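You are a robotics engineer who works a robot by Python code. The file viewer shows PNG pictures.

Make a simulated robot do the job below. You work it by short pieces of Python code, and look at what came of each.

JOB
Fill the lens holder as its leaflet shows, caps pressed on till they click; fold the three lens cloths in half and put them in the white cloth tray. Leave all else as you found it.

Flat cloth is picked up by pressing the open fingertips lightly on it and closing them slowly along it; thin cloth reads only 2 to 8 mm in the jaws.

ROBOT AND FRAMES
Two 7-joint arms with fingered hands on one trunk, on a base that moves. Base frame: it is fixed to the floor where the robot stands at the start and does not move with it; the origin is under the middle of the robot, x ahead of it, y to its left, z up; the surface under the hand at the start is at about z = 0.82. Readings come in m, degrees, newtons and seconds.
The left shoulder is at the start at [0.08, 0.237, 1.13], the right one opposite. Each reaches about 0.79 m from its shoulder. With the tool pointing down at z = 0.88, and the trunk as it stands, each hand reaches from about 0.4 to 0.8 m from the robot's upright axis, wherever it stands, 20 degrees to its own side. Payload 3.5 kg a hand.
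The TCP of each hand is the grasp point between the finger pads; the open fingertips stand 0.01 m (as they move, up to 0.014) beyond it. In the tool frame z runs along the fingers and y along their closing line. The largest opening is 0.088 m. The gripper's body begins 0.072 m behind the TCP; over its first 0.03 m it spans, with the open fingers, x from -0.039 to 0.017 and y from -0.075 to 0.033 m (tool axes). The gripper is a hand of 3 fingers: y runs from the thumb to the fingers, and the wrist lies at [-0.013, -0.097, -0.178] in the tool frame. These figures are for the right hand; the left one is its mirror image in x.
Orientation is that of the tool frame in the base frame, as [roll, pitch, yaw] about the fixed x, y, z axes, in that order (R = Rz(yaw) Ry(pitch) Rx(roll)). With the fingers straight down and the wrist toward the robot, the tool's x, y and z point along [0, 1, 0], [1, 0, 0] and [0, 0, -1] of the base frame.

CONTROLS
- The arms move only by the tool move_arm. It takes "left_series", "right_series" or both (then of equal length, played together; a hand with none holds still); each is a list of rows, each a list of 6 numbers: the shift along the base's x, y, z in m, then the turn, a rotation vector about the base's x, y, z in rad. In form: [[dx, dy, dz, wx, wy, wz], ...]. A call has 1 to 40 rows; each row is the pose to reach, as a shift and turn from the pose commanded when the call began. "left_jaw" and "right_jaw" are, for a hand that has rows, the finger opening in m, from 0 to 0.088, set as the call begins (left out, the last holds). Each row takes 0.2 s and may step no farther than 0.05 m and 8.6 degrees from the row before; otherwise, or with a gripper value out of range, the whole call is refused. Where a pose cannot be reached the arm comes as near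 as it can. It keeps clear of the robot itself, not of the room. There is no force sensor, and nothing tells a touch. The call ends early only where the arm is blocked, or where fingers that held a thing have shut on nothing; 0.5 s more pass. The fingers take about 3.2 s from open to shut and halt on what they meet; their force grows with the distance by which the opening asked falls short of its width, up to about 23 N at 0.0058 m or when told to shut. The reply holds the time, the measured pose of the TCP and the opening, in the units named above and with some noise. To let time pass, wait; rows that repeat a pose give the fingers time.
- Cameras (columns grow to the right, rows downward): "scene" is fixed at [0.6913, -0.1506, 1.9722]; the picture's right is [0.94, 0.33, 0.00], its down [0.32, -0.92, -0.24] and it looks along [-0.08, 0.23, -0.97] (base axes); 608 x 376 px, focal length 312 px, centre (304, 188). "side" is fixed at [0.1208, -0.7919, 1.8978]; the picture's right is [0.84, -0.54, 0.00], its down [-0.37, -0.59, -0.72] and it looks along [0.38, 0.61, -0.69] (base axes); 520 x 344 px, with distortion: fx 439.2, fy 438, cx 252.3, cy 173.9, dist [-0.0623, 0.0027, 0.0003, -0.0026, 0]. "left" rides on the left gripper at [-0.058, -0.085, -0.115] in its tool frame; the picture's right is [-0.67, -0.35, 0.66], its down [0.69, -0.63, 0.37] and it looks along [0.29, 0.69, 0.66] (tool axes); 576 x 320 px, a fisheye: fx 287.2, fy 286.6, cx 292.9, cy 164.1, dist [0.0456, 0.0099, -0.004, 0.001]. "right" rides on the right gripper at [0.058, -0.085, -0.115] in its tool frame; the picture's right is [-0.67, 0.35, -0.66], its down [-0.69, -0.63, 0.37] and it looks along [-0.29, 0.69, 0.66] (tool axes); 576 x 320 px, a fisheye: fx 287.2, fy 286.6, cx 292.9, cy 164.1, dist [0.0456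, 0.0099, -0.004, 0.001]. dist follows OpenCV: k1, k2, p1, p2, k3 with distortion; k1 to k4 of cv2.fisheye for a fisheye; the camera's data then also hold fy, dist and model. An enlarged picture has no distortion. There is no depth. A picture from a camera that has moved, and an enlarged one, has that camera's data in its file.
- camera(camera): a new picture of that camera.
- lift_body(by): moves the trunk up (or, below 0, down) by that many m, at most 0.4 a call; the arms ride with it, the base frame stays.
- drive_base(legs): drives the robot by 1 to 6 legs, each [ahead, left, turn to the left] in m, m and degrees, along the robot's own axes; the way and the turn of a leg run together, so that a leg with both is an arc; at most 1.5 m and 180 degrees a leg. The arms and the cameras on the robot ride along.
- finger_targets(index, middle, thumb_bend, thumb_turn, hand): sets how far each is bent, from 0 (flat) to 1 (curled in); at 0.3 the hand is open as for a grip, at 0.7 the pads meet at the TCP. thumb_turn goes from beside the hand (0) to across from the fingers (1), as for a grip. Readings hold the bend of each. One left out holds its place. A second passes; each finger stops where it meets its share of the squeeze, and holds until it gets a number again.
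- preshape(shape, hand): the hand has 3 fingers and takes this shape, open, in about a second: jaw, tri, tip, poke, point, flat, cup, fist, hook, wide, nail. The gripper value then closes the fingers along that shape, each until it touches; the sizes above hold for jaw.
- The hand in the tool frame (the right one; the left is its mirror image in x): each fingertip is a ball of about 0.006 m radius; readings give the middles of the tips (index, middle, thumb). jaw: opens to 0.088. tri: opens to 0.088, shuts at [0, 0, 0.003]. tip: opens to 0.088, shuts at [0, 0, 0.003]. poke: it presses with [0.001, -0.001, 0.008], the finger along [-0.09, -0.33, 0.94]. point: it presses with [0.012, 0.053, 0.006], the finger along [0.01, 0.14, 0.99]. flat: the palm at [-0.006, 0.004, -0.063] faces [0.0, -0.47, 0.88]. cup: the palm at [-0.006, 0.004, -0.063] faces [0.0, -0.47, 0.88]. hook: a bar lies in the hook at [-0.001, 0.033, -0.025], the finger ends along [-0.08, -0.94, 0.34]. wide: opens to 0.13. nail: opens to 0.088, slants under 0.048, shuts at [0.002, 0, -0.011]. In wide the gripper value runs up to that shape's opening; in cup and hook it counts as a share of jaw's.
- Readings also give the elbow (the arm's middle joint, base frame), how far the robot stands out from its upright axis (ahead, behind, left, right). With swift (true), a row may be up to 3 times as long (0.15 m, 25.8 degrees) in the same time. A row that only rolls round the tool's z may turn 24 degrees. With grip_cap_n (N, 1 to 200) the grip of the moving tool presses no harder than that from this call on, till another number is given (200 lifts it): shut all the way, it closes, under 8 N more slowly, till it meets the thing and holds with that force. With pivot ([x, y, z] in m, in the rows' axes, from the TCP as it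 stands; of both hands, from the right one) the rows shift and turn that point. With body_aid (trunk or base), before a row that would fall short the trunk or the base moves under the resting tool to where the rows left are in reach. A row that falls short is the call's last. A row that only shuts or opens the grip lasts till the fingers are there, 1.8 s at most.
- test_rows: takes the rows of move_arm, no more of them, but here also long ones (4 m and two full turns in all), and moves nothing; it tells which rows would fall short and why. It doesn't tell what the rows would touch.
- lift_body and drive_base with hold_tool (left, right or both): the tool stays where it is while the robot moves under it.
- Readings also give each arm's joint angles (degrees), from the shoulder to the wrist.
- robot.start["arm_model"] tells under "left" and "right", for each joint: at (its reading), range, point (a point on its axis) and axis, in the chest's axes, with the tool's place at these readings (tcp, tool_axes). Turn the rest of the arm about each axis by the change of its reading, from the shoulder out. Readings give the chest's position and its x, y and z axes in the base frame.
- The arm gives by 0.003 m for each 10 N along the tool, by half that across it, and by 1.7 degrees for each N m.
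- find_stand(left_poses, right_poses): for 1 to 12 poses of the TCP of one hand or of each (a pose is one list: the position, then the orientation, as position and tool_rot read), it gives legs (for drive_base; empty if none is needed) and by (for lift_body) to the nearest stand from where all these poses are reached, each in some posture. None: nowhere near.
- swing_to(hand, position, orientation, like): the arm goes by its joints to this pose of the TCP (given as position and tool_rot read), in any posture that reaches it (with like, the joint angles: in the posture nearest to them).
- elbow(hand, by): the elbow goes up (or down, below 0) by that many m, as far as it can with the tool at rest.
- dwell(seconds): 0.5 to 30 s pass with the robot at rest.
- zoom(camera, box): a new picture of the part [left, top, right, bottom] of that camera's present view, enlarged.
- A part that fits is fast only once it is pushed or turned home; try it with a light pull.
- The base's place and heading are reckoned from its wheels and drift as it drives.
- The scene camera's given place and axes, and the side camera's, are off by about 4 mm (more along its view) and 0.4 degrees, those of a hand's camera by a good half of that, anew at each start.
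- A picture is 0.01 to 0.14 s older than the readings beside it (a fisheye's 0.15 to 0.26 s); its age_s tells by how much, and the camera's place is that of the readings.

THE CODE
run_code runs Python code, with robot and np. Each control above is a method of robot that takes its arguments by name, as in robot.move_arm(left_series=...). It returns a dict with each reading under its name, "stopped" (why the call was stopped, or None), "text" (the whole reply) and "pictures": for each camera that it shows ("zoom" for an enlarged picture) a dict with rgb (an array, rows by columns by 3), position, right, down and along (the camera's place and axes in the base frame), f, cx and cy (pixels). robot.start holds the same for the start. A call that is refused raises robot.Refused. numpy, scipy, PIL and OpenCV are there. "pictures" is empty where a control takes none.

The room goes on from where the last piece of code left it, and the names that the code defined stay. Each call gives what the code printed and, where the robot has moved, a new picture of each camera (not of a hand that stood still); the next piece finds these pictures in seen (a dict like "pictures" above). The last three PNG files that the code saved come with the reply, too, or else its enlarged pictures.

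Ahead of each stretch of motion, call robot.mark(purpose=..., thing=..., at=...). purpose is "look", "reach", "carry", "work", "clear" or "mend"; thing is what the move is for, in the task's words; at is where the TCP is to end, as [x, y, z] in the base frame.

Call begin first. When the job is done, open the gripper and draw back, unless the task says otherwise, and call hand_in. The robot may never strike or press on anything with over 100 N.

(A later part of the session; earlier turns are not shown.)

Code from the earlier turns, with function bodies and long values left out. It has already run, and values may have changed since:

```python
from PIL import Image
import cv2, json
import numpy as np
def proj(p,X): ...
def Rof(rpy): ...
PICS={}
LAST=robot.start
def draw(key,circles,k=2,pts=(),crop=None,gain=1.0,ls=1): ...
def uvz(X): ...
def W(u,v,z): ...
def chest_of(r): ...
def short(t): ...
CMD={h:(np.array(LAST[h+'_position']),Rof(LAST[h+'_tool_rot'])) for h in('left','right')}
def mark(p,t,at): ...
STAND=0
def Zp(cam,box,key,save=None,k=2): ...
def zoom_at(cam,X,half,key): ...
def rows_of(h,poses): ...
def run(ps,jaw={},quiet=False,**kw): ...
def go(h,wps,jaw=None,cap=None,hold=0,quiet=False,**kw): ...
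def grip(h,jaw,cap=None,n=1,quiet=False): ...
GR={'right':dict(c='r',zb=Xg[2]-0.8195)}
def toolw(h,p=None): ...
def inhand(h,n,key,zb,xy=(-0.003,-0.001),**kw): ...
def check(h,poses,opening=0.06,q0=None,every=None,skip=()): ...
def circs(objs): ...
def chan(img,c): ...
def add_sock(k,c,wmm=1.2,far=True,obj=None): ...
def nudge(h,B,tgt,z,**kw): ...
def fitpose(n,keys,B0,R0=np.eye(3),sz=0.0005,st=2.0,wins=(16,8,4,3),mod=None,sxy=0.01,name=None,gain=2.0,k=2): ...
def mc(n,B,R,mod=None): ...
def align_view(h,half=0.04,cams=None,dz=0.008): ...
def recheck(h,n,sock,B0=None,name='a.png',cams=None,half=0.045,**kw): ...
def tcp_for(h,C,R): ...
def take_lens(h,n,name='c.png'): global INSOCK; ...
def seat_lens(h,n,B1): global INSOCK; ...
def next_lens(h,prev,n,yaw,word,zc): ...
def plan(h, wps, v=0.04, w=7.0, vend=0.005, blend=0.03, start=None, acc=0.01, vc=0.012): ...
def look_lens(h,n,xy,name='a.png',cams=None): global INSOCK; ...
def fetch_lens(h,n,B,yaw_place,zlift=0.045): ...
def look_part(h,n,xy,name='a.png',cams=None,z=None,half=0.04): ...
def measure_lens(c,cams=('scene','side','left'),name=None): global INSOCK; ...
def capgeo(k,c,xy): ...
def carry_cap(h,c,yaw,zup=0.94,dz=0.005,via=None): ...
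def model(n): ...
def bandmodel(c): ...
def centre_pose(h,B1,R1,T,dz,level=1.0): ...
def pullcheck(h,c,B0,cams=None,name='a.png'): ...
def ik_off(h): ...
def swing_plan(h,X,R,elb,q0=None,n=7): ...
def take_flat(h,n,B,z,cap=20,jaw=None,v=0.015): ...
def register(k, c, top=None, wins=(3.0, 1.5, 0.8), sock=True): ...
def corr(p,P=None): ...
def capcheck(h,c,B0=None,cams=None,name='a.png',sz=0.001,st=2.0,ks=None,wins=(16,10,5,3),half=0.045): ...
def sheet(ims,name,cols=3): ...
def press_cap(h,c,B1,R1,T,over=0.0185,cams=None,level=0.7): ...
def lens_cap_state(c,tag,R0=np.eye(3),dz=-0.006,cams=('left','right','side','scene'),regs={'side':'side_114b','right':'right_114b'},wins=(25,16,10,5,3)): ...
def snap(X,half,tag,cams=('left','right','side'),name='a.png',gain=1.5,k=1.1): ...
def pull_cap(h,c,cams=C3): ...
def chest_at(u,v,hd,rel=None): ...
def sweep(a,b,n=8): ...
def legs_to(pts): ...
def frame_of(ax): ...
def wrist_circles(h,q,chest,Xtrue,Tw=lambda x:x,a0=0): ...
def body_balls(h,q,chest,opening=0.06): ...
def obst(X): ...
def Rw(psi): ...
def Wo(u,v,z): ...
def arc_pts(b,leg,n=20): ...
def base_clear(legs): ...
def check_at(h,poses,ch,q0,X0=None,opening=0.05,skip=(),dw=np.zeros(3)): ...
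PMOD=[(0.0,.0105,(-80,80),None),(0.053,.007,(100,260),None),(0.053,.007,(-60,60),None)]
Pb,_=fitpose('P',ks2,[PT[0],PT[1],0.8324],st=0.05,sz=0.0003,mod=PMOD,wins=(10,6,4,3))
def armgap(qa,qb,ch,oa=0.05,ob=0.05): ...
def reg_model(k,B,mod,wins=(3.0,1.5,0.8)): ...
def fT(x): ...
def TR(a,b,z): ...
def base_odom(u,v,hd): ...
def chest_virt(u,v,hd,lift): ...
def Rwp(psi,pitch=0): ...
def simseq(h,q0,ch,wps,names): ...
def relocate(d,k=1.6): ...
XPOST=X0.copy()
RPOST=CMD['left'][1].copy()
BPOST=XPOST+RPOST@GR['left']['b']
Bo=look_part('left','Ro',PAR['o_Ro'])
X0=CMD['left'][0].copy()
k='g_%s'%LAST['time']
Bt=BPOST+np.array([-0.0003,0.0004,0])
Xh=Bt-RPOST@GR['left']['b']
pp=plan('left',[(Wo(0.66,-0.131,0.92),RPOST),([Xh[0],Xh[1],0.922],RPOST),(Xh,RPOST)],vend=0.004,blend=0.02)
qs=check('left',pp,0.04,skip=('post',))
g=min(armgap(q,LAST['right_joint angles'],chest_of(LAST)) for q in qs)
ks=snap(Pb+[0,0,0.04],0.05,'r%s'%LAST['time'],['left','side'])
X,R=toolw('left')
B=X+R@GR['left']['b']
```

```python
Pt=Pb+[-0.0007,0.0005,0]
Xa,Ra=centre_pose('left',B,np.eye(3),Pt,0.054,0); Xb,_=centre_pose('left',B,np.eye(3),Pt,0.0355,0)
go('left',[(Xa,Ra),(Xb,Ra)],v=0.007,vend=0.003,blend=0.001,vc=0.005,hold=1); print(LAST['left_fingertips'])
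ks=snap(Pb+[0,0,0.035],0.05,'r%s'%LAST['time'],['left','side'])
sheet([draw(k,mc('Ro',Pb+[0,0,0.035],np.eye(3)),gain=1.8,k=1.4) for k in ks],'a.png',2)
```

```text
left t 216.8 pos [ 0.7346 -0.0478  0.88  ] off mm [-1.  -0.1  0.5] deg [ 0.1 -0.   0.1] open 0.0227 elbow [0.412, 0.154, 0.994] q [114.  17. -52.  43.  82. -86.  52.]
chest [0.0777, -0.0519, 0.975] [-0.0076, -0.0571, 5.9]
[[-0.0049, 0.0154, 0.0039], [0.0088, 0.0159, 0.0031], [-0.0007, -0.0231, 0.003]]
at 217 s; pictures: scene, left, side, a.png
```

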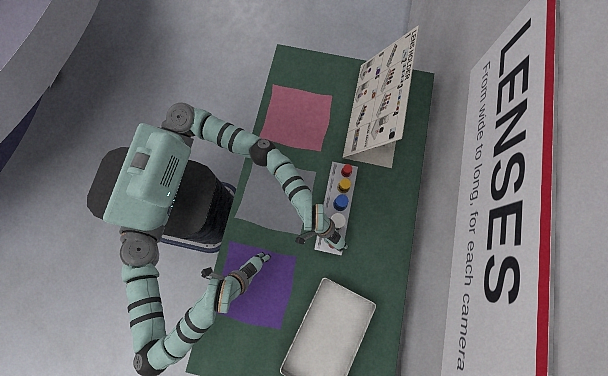

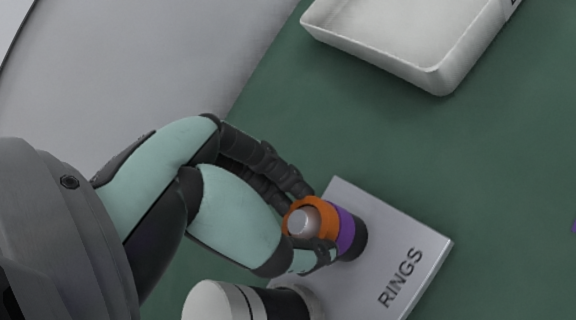

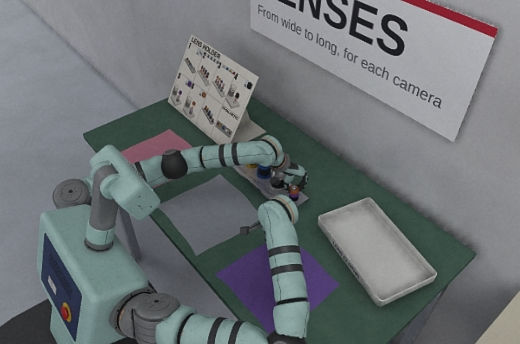

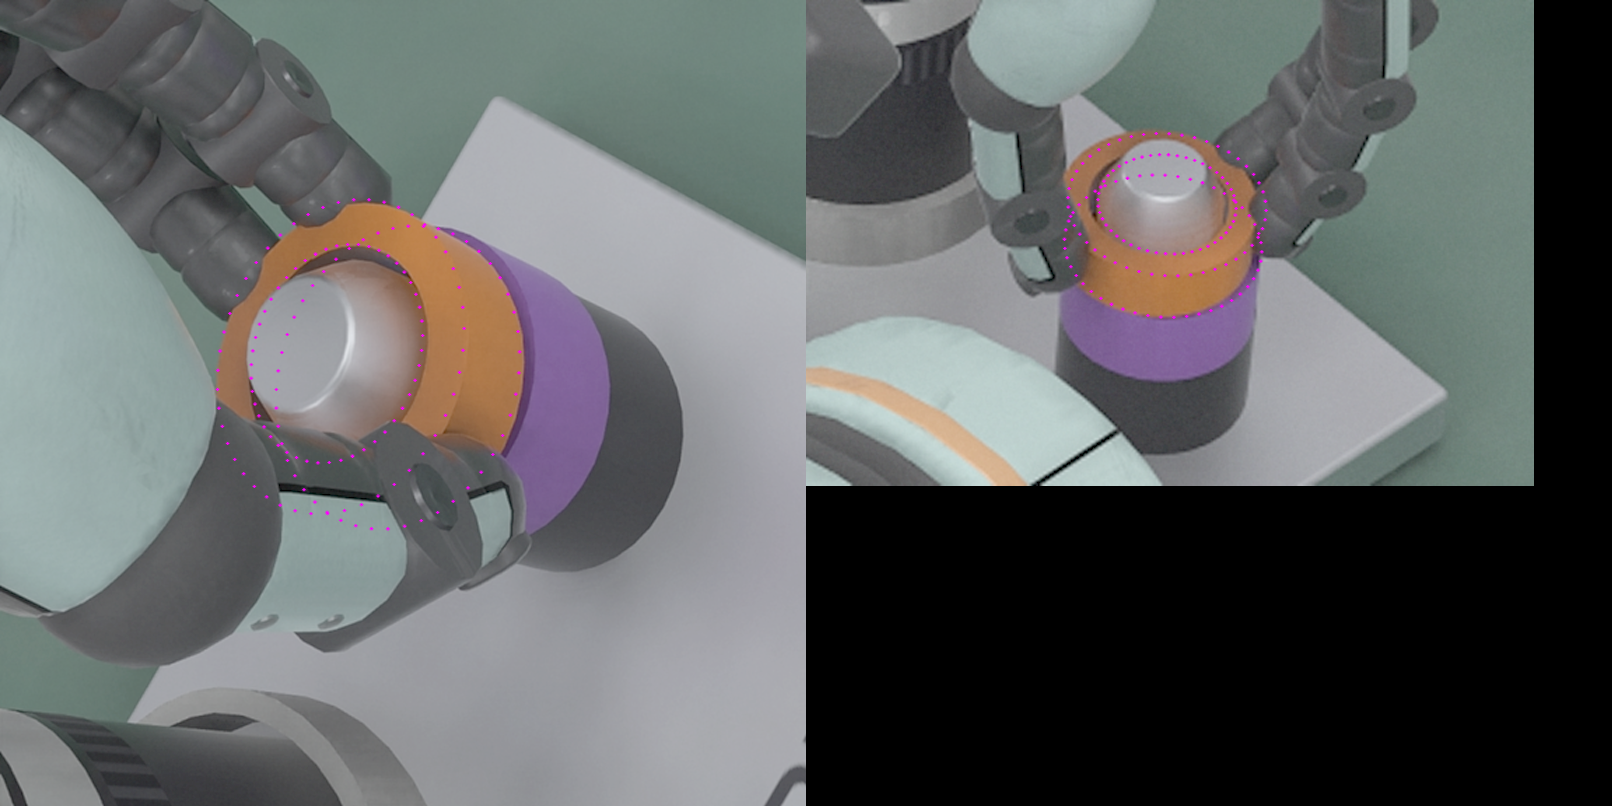

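```python
X0=CMD['left'][0].copy()
mark('clear','orange ring',X0+[0,0,0.04])
grip('left',0.05)
def tmap(q,u0,u1,v0,v1,z=0.8205,res=0.0005):
    us=np.arange(u1,u0,-res); vs=np.arange(v1,v0,-res); UU,VV=np.meshgrid(us,vs,indexing='ij')
    P=W(0,0,z)+UU.ravel()[:,None]*(W(1,0,0)-W(0,0,0))+VV.ravel()[:,None]*(W(0,1,0)-W(0,0,0))
    uv=proj(q,P).astype(np.float32); im=cv2.remap(q['rgb'],uv[:,0].reshape(UU.shape)-.5,uv[:,1].reshape(UU.shape)-.5,cv2.INTER_CUBIC)
    ov=im.copy()
    for x in np.arange(np.ceil(u0/.05)*.05,u1,.05):
        r=int(round((u1-x)/res)); cv2.line(ov,(0,r),(im.shape[1],r),(255,255,0),1)
    for y in np.arange(np.ceil(v0/.05)*.05,v1,.05):
        c=int(round((v1-y)/res)); cv2.line(ov,(c,0),(c,im.shape[0]),(255,255,0),1)
    im=cv2.addWeighted(ov,.25,im,.75,0)
    for x in np.arange(np.ceil(u0/.05)*.05,u1,.05): cv2.putText(im,'%.2f'%x,(0,int(round((u1-x)/res))),0,0.45,(255,255,0),1)
    for y in np.arange(np.ceil(v0/.05)*.05,v1,.05): cv2.putText(im,'%.2f'%y,(int(round((v1-y)/res)),12),0,0.45,(255,255,0),1)
    return im
print([k for k in PICS if PICS[k]['cam']=='scene'][:40])
```

```text
left t 218.3 pos [ 0.7346 -0.0477  0.8802] off mm [-1.  -0.   0.7] deg [-0.  -0.   0.1] open 0.0493 elbow [0.412, 0.154, 0.994] q [114.  17. -52.  43.  82. -86.  52.]
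chest [0.0776, -0.0519, 0.9751] [-0.0076, -0.0571, 5.9]
['c0a', 'c0b', 'c0l', 'c0c', 'c0d', 'eSr', 'eSy', 'eSb', 'eSw', 'c0r', 'scene0', 'c0w', 'c0body', 'eLr_c', 'c1body', 'm_c', 'scene_69.8_Lr', 'scene_69.8_Ly', 'scene_69.8_Lb', 'scene_69.8_Lw', 'scene_114.3', 'scene_116b', 'scene_m1', 'cr_s', 'c6a', 't_sc', 'scene_r199.9']
at 218 s; pictures: scene, left, side
```

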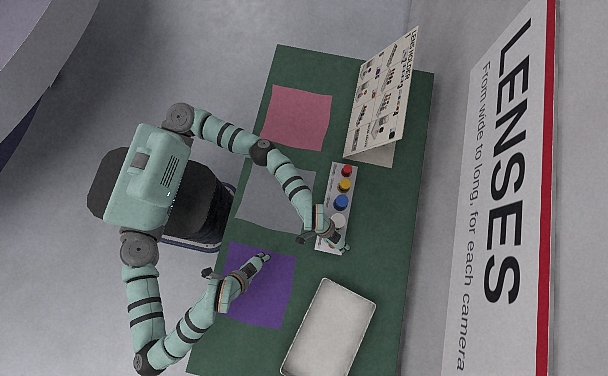

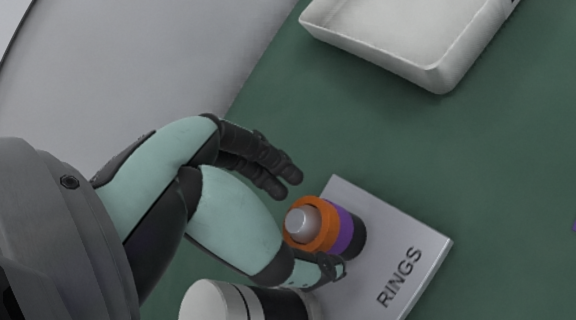

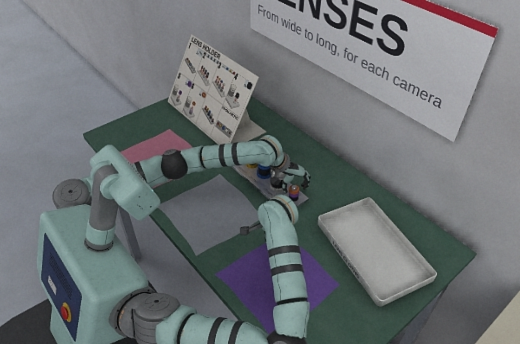

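```python
Zp('scene',[200,70,350,340],'cl_sc')
ims=[tmap(corr(PICS[k]),0.33,0.70,-0.5,0.5,res=0.0006) for k in('scene0','cl_sc')]
Image.fromarray(np.vstack(ims)).save('a.png')
```

```text
at 218 s; pictures: a.png
```

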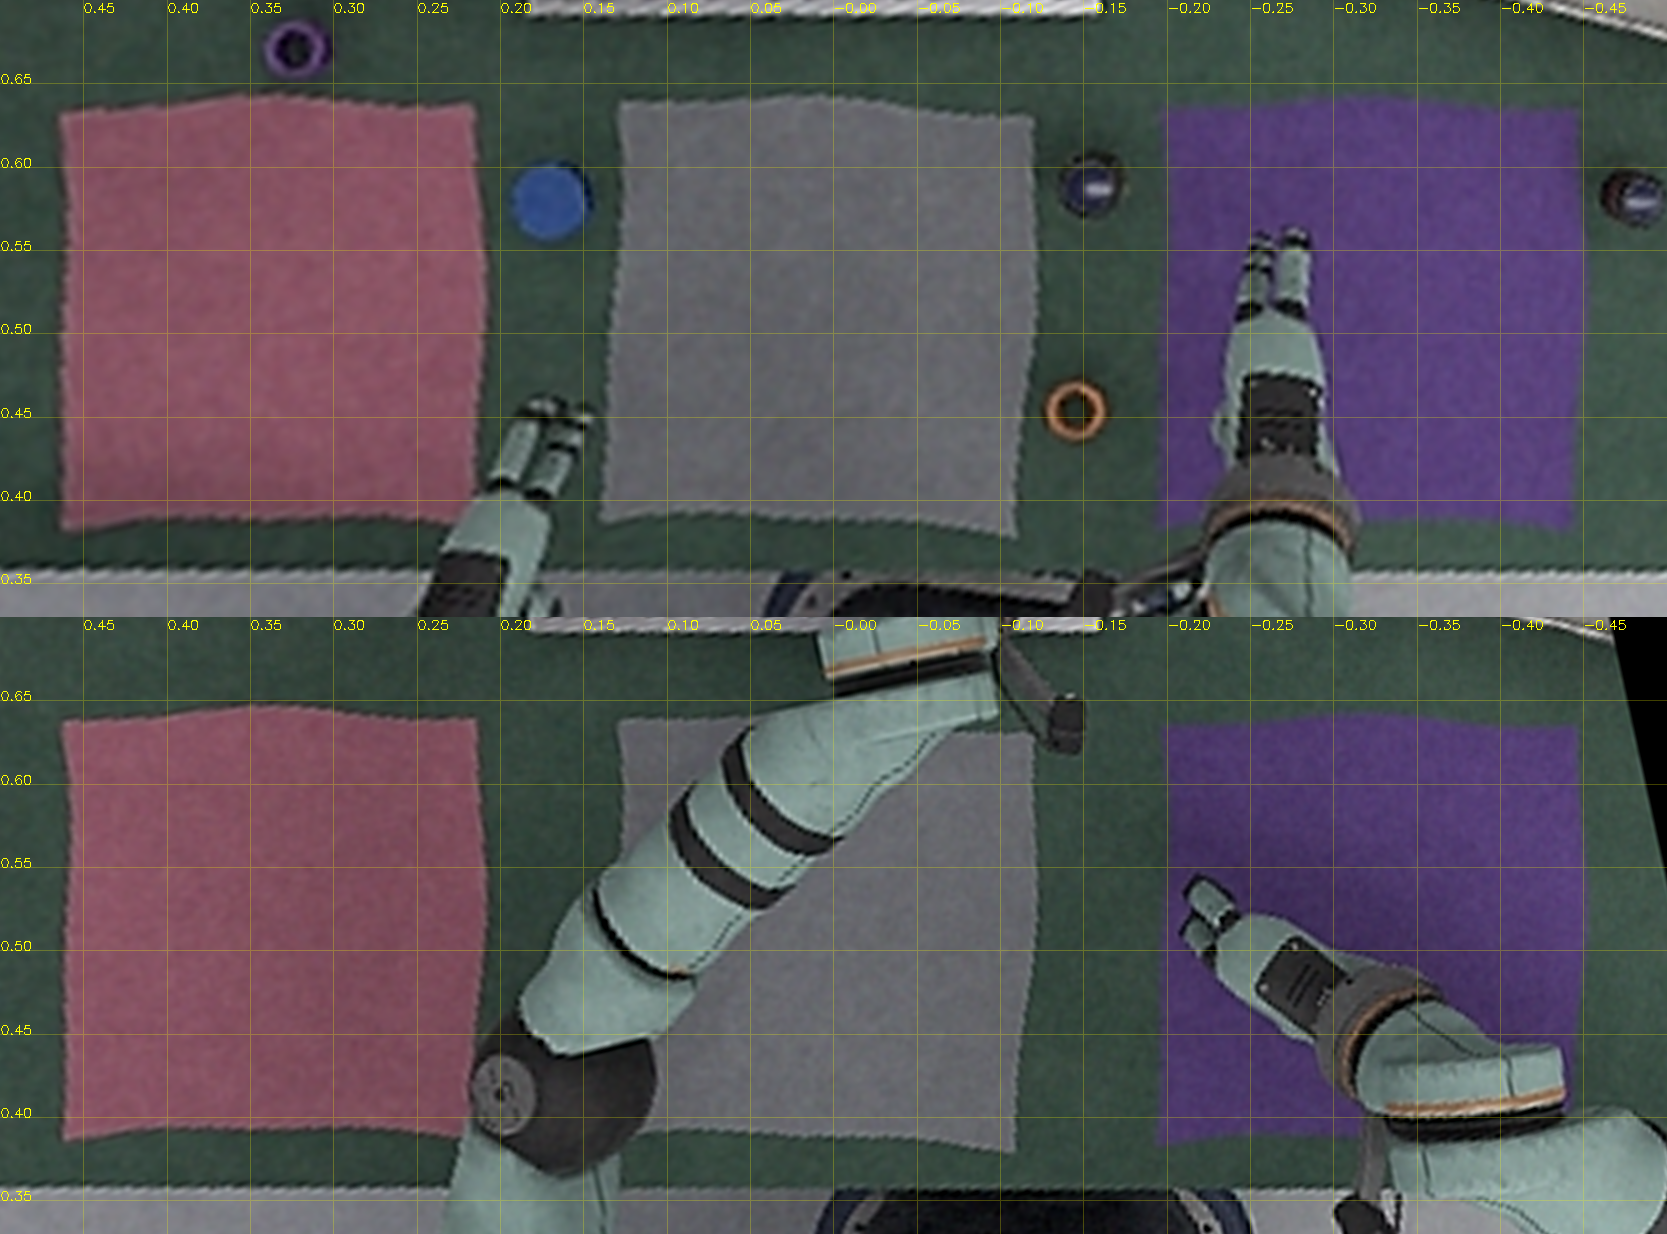

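```python
def pad(a,n,front=0):
    return [a[0]]*0+a+[a[-1]]*(n-len(a))
def check2(pl,pr,ol=0.05,orr=0.05,skip=()):
    n=max(len(pl),len(pr)); pl=pl+[pl[-1]]*(n-len(pl)); pr=pr+[pr[-1]]*(n-len(pr)); ch=chest_of(LAST)
    ql,bl,_=check_at('left',pl,ch,LAST['left_joint angles'],LAST['left_position'],ol,skip); qr,br,_=check_at('right',pr,ch,LAST['right_joint angles'],LAST['right_position'],orr,skip)
    print('left end',np.round(ql[-1]),{k:v for k,v in bl.items() if v[0]<0.06}); print('right end',np.round(qr[-1]),{k:v for k,v in br.items() if v[0]<0.06})
    print('max j4',max(q[3] for q in ql).round(),max(q[3] for q in qr).round(),'max j7',max(q[6] for q in ql).round(),max(q[6] for q in qr).round(),'gap',min((*armgap(a,b,ch,ol,orr),i) for i,(a,b) in enumerate(zip(ql,qr))))
    print(short(robot.test_rows(left_series=rows_of('left',pl),right_series=rows_of('right',pr))['text'])); return ql,qr
GL=(0.5135,0.110); GRr=(0.5055,-0.094)
RL=Rwp(-2.3-8); RR=Rwp(-2.3+8)
pl=plan('left',[(X0+[0,0,0.04],None),(Wo(0.66,-0.09,0.92),None),(Wo(*GL,0.85),RL)],blend=0.025)
pr=plan('right',[(Wo(*GRr,0.85),RR)],v=0.03,w=6)
print(len(pl),len(pr))
pr=[CMD['right']]*max(0,len(pl)-len(pr))+pr
ql,qr=check2(pl+plan('left',[(Wo(*GL,0.829),RL)],start=pl[-1],v=0.01),pr+plan('right',[(Wo(*GRr,0.829),RR)],start=pr[-1],v=0.01),skip=('post',))
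print(np.round(ql[::4])); print(np.round(qr[::4]))
```

```text
20 14
left end [  81.   78.  -44.  138.   94. -100.  100.] {'table': (0.053, 'palm', 22), 'Lw': (0.036, 'finger', 5)}
right end [ 114.   51.  -76.  128.   97. -109.  133.] {'table': (0.053, 'palm', 22)}
max j4 138.0 130.0 max j7 100.0 133.0 gap (0.065, 'cam', 'cam', 19)
every row is in reach
[[ 115.   16.  -51.   40.   83.  -86.   51.]
 [ 113.   25.  -50.   59.   87.  -97.   63.]
 [ 104.   43.  -51.   97.   96. -108.   87.]
 [  96.   61.  -49.  121.   99. -109.   98.]
 [  88.   73.  -46.  133.   99. -105.  100.]
 [  83.   78.  -44.  137.   96. -101.  100.]]
[[  95.   86.  -39.  115.  136.  -90.   30.]
 [  95.   86.  -39.  115.  136.  -90.   30.]
 [  99.   81.  -45.  124.  120.  -87.   54.]
 [ 108.   68.  -60.  130.  103.  -97.   97.]
 [ 114.   56.  -71.  129.  100. -107.  123.]
 [ 115.   51.  -75.  128.   99. -110.  132.]]
at 218 s; pictures: scene, side
```

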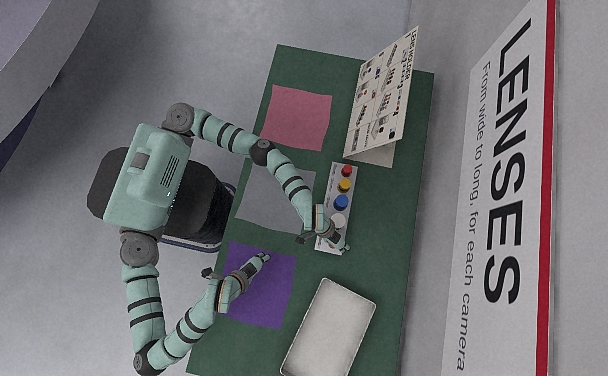

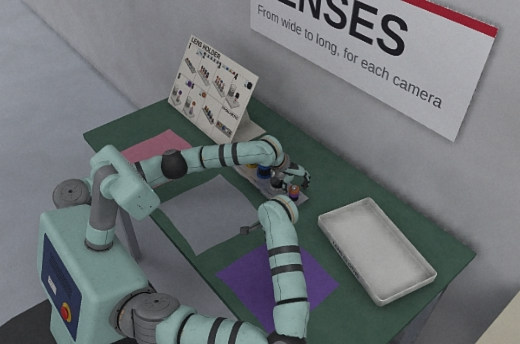

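```python
mark('reach','grey lens cloth',Wo(*GL,0.829))
run({'left':pl+[pl[-1]],'right':pr+[pr[-1]]},{'left':0.05,'right':0.05})
def full(cam,key):
    p=dict(robot.camera(camera=cam)['pictures'][cam]); p['cam']=cam; p['stand']=STAND; p['pose']=cam+str(LAST['time'])
    if cam in('left','right'): p['Rt']=Rof(LAST[cam+'_tool_rot'])
    PICS[key]=p; return corr(p)
def tips_w(h):
    X,R=toolw(h); return [X+R@np.array(t) for t in LAST[h+'_fingertips']]
def tmap2(cam,u0,u1,v0,v1,z=0.8205,res=0.0005,gain=1.5):
    im=tmap(full(cam,'tm_'+cam),u0,u1,v0,v1,z,res); im=(255*(im/255.)**(1/gain)).astype(np.uint8)
    for h in('left','right'):
        for t in tips_w(h):
            p=uvz(t); cv2.circle(im,(int((v1-p[1])/res),int((u1-p[0])/res)),int(0.006/res),(255,0,255),1)
    return im
Image.fromarray(np.hstack([tmap2(c,0.34,0.68,-0.16,0.18,res=0.0004) for c in('left','right')])).save('a.png')
```

```text
left t 223.6 pos [0.4724 0.1661 0.8503] off mm [-1.1  0.1  0.3] deg [-0.2 -0.2  0.1] open 0.0493 elbow [0.265, 0.448, 0.985] q [  85.   79.  -44.  137.   98. -101.  100.]
right t 223.6 pos [ 0.4856 -0.036   0.8505] off mm [-1.   1.8  0.5] deg [-0.1 -0.   0.2] open 0.0493 elbow [0.445, -0.35, 1.046] q [ 117.   52.  -75.  127.  100. -110.  132.]
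chest [0.0769, -0.05, 0.975] [-0.0076, -0.0571, 5.9]
at 224 s; pictures: scene, right, left, side, a.png
```

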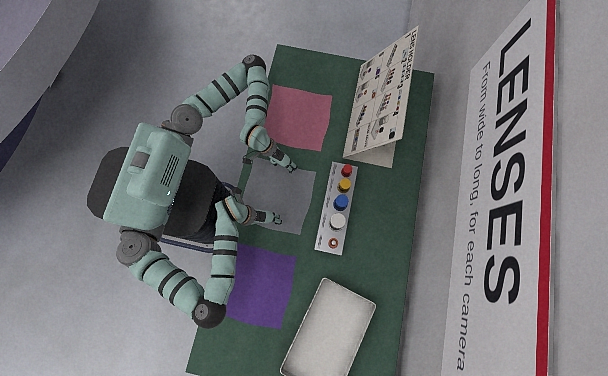

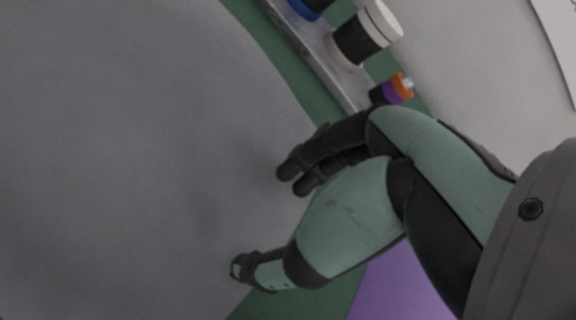

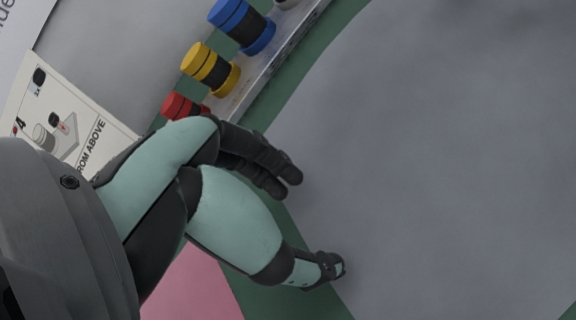

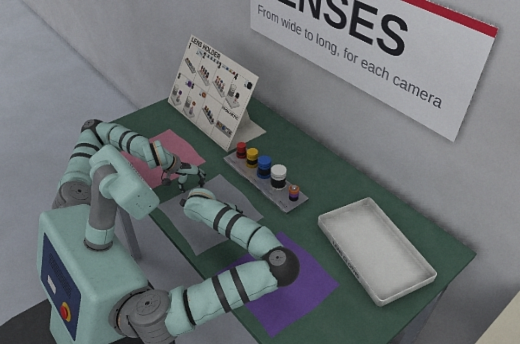

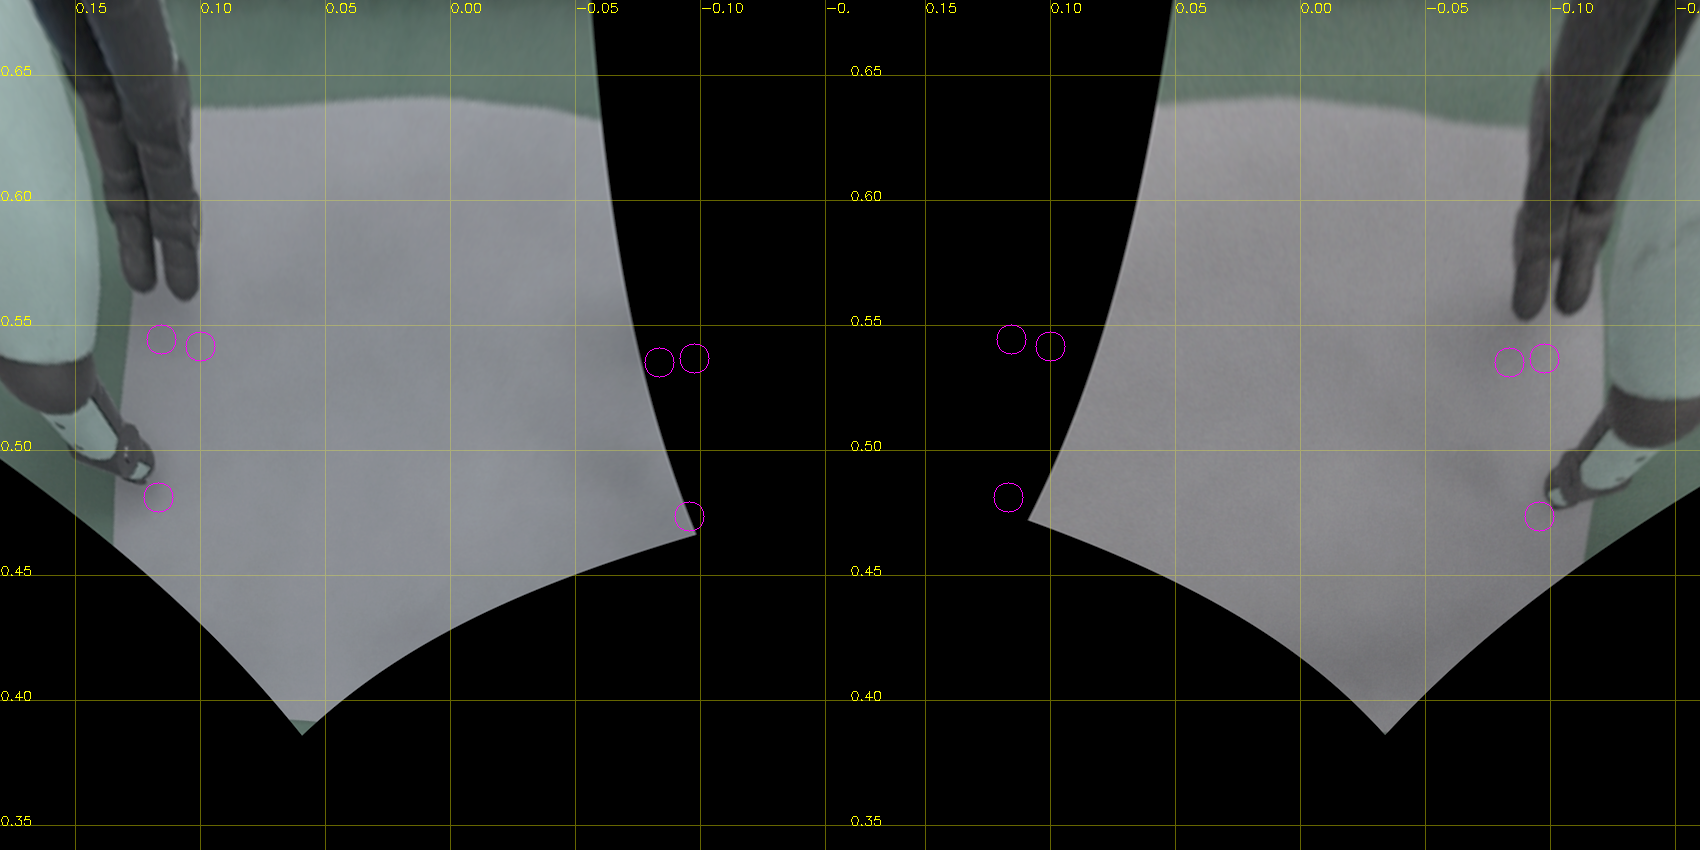

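```python
GL=(0.5145,0.107); GRr=(0.5065,-0.096)
a=plan('left',[(Wo(*GL,0.8292),RL)],v=0.008,vend=0.003); b=plan('right',[(Wo(*GRr,0.8292),RR)],v=0.008,vend=0.003)
run({'left':a,'right':b}); print(LAST['left_fingertips'],LAST['right_fingertips'])
mark('work','grey lens cloth',Wo(*GL,0.8292))
run({'left':[CMD['left']]*2,'right':[CMD['right']]*2},{'left':0.0,'right':0.0},grip_cap_n=20); print(LAST['left_fingertips'],LAST['right_fingertips'])
```

```text
left t 224.8 pos [0.474  0.1637 0.8305] off mm [-0.8  0.6  1.3] deg [-0.2 -0.3  0.1] open 0.0493 elbow [0.267, 0.447, 0.973] q [  82.   77.  -46.  138.   93. -100.  100.]
right t 224.8 pos [ 0.4866 -0.0381  0.8302] off mm [-1.2  1.6  1. ] deg [-0.1 -0.1  0.2] open 0.0497 elbow [0.448, -0.352, 1.032] q [ 114.   51.  -76.  128.   96. -109.  132.]
chest [0.0765, -0.05, 0.9752] [-0.0075, -0.0571, 5.9]
[[-0.0051, 0.0305, 0.0037], [0.0108, 0.0305, 0.003], [0.0007, -0.0319, 0.0017]] [[0.005, 0.031, 0.0025], [-0.0097, 0.0316, 0.0034], [-0.0003, -0.0316, 0.0031]]
STOPPED: stopped in row 2 (left hand): the held thing left the tool; the commanded pose is now the measured one
left t 228.4 pos [0.4739 0.1636 0.8296] off mm [-0.9  0.5  0.4] deg [-0.2 -0.2  0.1] open 0.0 elbow [0.267, 0.447, 0.972] q [  82.   77.  -46.  138.   93. -100.  101.]
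right t 228.4 pos [ 0.4871 -0.0383  0.8297] off mm [-0.7  1.4  0.5] deg [-0.1 -0.   0.2] open 0.0066 elbow [0.448, -0.352, 1.031] q [ 114.   51.  -76.  128.   96. -109.  132.]
chest [0.0769, -0.05, 0.975] [-0.0075, -0.0571, 5.9]
time: 228.4
left_position: [0.4739, 0.1636, 0.8296]
left_tool_rot: [179.8, 0.2, 85.7]
left_opening: 0.0
left_shape: jaw
left_bend: [0.72, 0.73, 0.67, 1.0]
left_fingertips: [[-0.005, -0.002, 0.0018], [0.0085, -0.0039, 0.0019], [0.0011, -0.0043, -0.0004]]
left_joint angles: [82.0, 77.3, -45.8, 137.6, 93.0, -100.4, 100.6]
left_elbow: [0.267, 0.447, 0.972]
right_position: [0.4871, -0.0383, 0.8297]
right_tool_rot: [-180.0, 0.1, 101.8]
right_opening: 0.0066
right_shape: jaw
right_bend: [0.74, 0.61, 0.8, 1.0]
right_fingertips: [[0.0047, -0.0036, -0.0001], [-0.0103, 0.0169, 0.0017], [-0.0016, 0.0084, 
Traceback (most recent call last):
  File "code126", line 5, in <module>
    run({'left':[CMD['left']]*2,'right':[CMD['right']]*2},{'left':0.0,'right':0.0},grip_cap_n=20); print(LAST['left_fingertips'],LAST['right_fingertips'])
    ~~~^^^^^^^^^^^^^^^^^^^^^^^^^^^^^^^^^^^^^^^^^^^^^^^^^^^^^^^^^^^^^^^^^^^^^^^^^^^^^^^^^^^^^^^^^^
  File "code19", line 44, in run
    if r['stopped']: print(r['text'][:600]); sync(tuple(ps)); raise RuntimeError('stopped')
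                                                              ^^^^^^^^^^^^^^^^^^^^^^^^^^^^^
RuntimeError: stopped
at 228 s; pictures: scene, right, left, side
```

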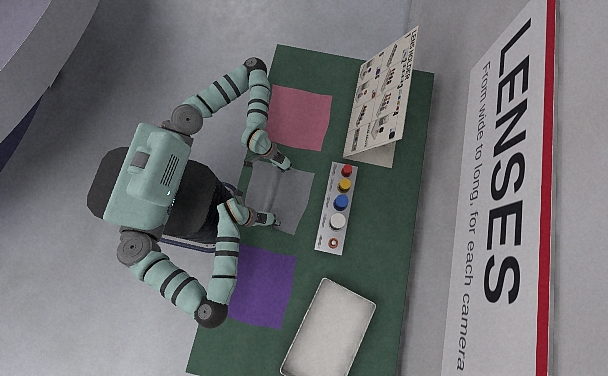

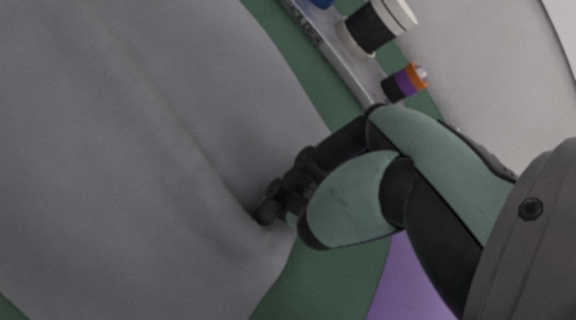

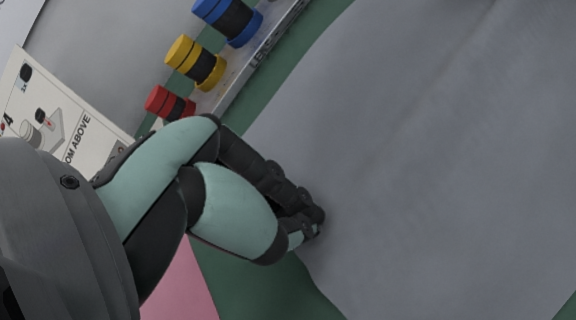

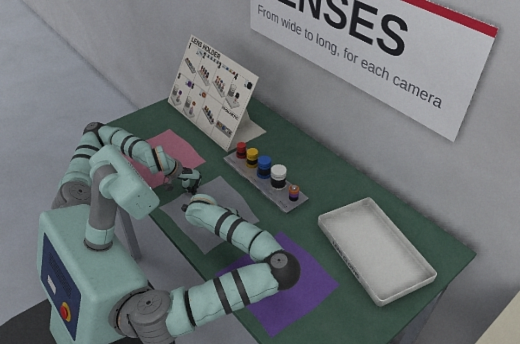

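```python
print(LAST['left_fingertips'],LAST['right_fingertips'],LAST['left_bend'],LAST['right_bend'])
kl=snap(toolw('left')[0],0.05,'cL',['left','side']); kr=snap(toolw('right')[0],0.05,'cR',['right','scene'])
sheet([draw(k,[],gain=1.8,k=1.5) for k in(kl[0],kr[0])],'a.png',2)
Zp('scene',[225,145,335,245],'cs'); Zp('side',[150,160,270,265],'cd')
sheet([draw(k,[],gain=1.5,k=1.6) for k in('cs','cd')],'b.png',2)
Image.fromarray(tmap(corr(PICS['cs']),0.34,0.68,-0.16,0.18,res=0.0004)).save('c.png')
```

```text
[[-0.005, -0.002, 0.0018], [0.0085, -0.0039, 0.0019], [0.0011, -0.0043, -0.0004]] [[0.0047, -0.0036, -0.0001], [-0.0103, 0.0169, 0.0017], [-0.0016, 0.0084, -0.0042]] [0.72, 0.73, 0.67, 1.0] [0.74, 0.61, 0.8, 1.0]
at 228 s; pictures: a.png, b.png, c.png
```

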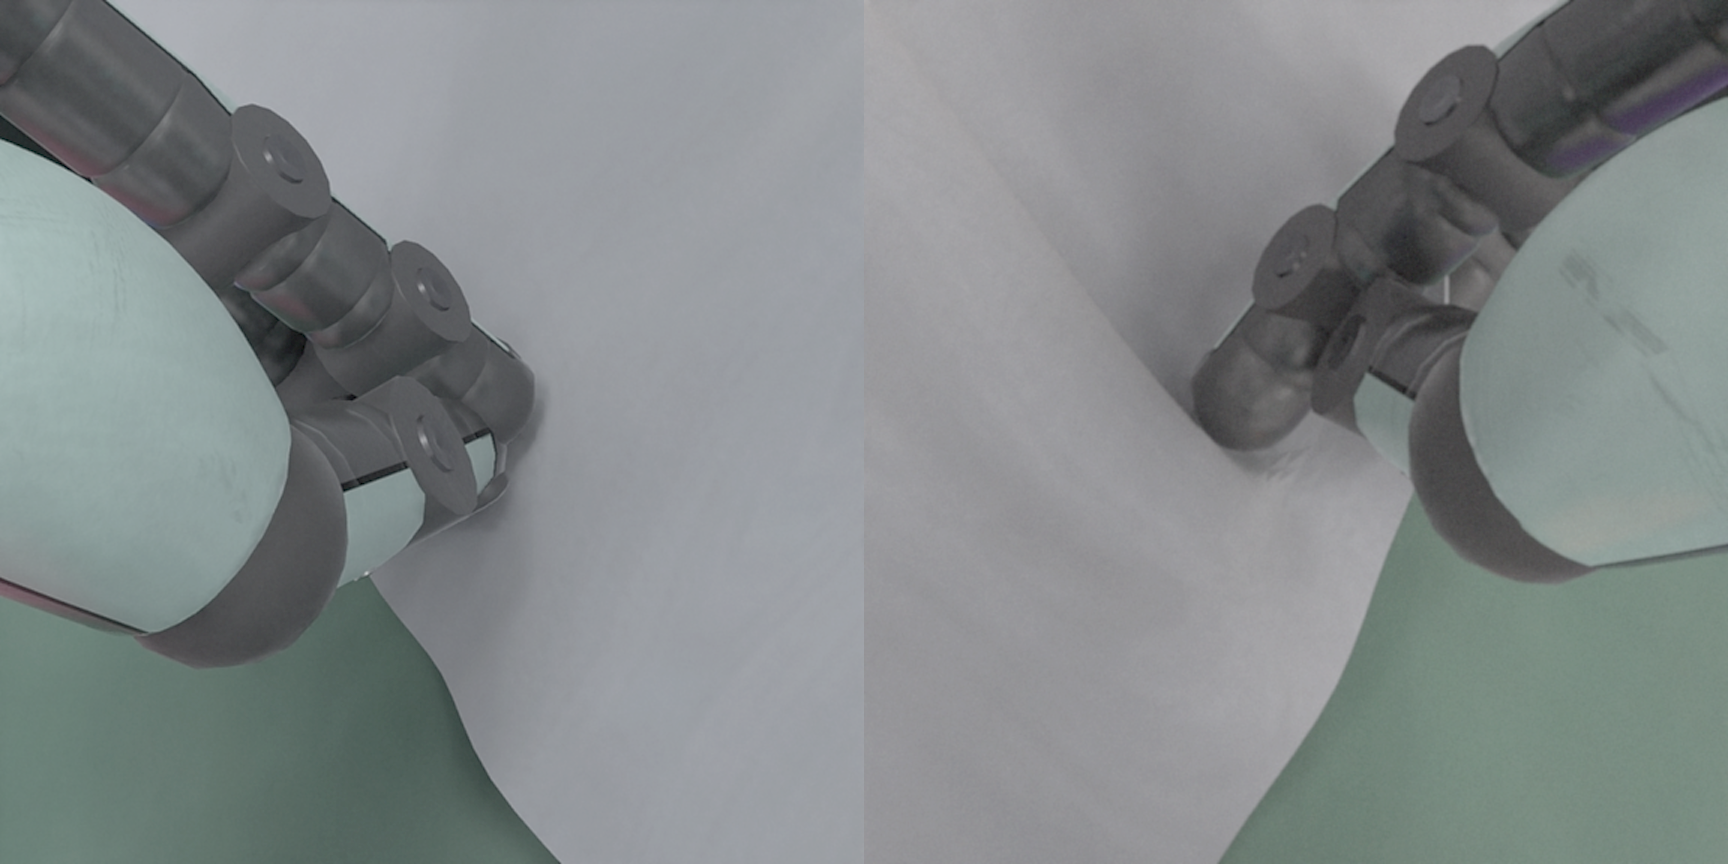

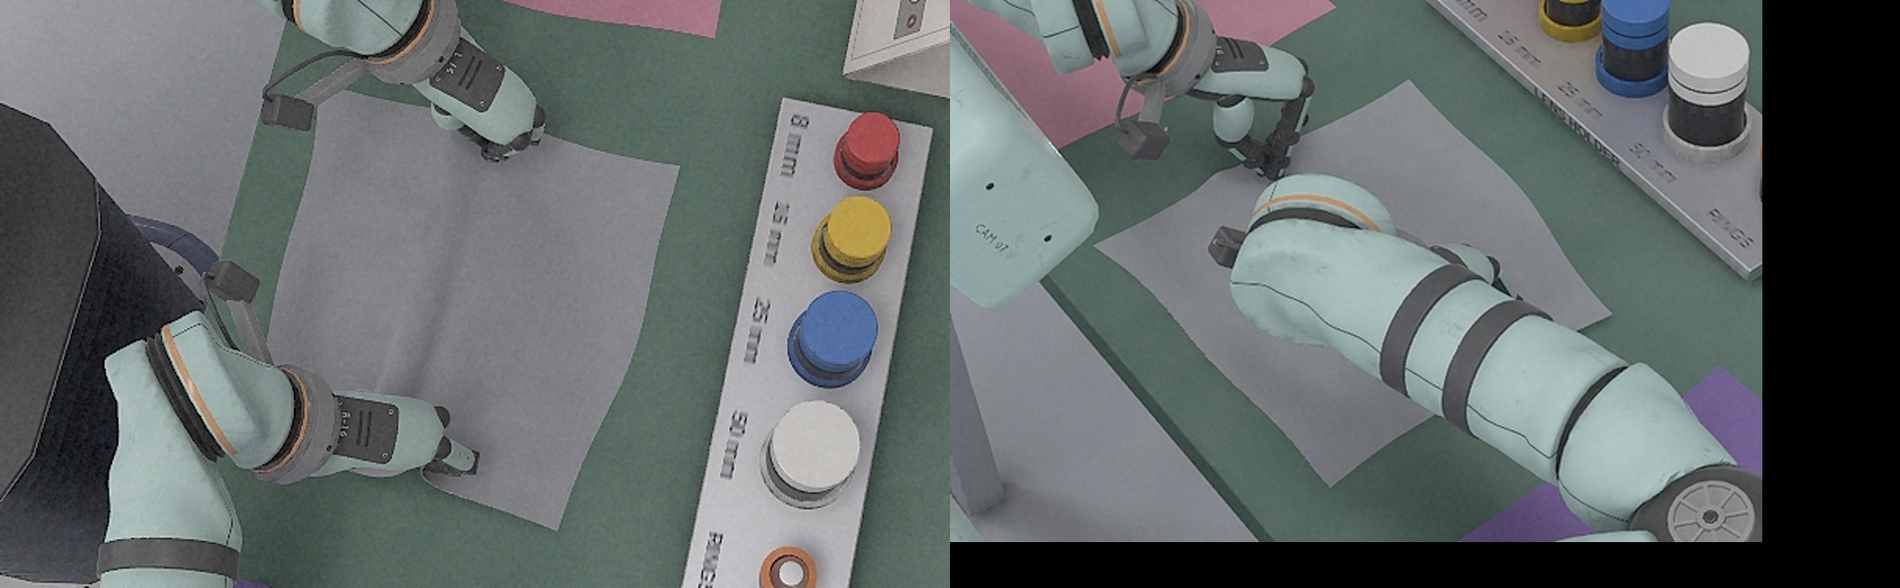

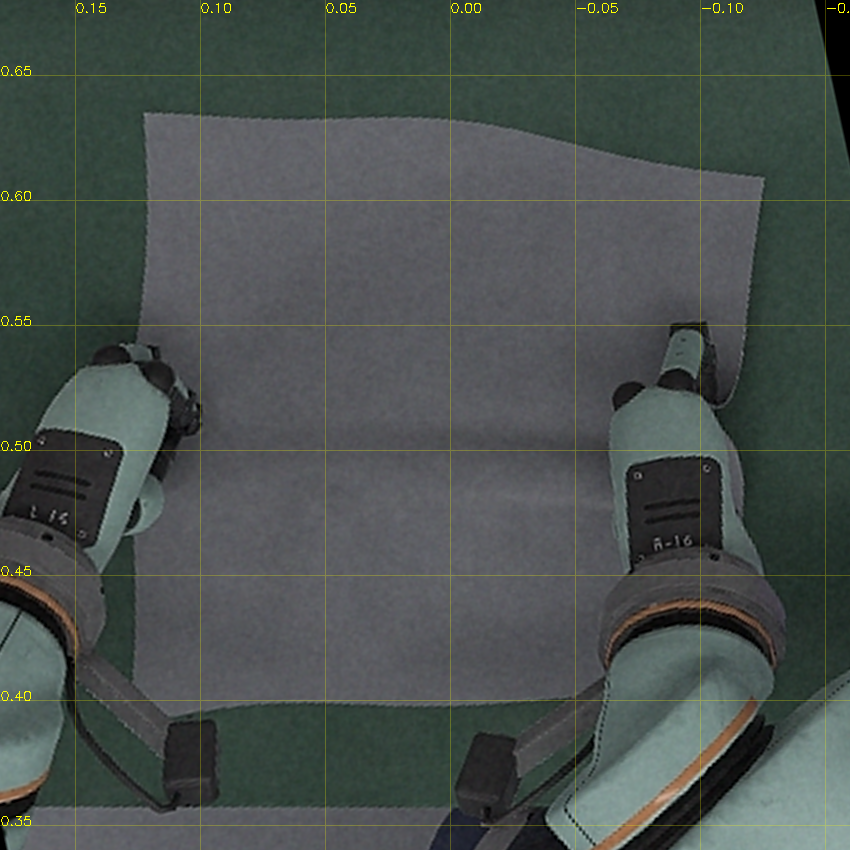

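```python
mark('mend','grey lens cloth',Wo(*GL,0.828))
Xl=CMD['left'][0].copy(); RL=Rwp(-2.3-8)
GL=(0.513,0.105)
go('left',[(Wo(*GL,0.842),RL)],v=0.012,vend=0.01)
grip('left',0.075,n=2)
go('left',[(Wo(*GL,0.8278),RL)],v=0.007,vend=0.003); print(LAST['left_fingertips'])
grip('left',0.025,n=2); print(LAST['left_fingertips'])
kl=snap(toolw('left')[0],0.06,'cL',['left','side','right'])
sheet([draw(k,[],gain=1.8,k=1.1) for k in kl],'a.png',3)
Zp('scene',[225,145,335,245],'cs'); Image.fromarray(tmap(corr(PICS['cs']),0.34,0.68,-0.16,0.18,res=0.0004)).save('c.png')
```

```text
left t 229.4 pos [0.4731 0.1608 0.8416] off mm [-0.5 -0.1 -0.4] deg [-0.2 -0.2  0.1] open 0.0 elbow [0.27, 0.445, 0.979] q [  84.   77.  -46.  137.   96. -102.  101.]
chest [0.0768, -0.05, 0.975] [-0.0076, -0.0571, 5.9]
left t 230.5 pos [0.4733 0.1611 0.8418] off mm [-0.3  0.2 -0.2] deg [-0.2 -0.2  0.1] open 0.0759 elbow [0.27, 0.445, 0.98] q [  84.   77.  -46.  137.   96. -102.  101.]
chest [0.0769, -0.05, 0.975] [-0.0076, -0.0571, 5.9]
left t 231.6 pos [0.4738 0.1606 0.8303] off mm [ 0.2 -0.3  2.5] deg [-0.1 -0.4  0.1] open 0.0756 elbow [0.27, 0.445, 0.972] q [  83.   77.  -46.  138.   93. -101.  101.]
chest [0.076, -0.0503, 0.9753] [-0.0076, -0.0571, 5.9]
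[[-0.0045, 0.0433, 0.0033], [0.0098, 0.0426, 0.0037], [0.0002, -0.0437, 0.0037]]
left t 233.8 pos [0.4742 0.1608 0.8303] off mm [ 0.6 -0.1  2.5] deg [ 0.2 -0.2 -0. ] open 0.0189 elbow [0.271, 0.445, 0.972] q [  83.   77.  -46.  137.   93. -101.  101.]
chest [0.0765, -0.0503, 0.9751] [-0.0075, -0.0571, 5.9]
[[-0.0034, 0.0052, 0.0003], [0.0096, 0.0205, 0.0018], [-0.001, -0.0064, -0.0011]]
at 234 s; pictures: scene, left, side, a.png, c.png
```

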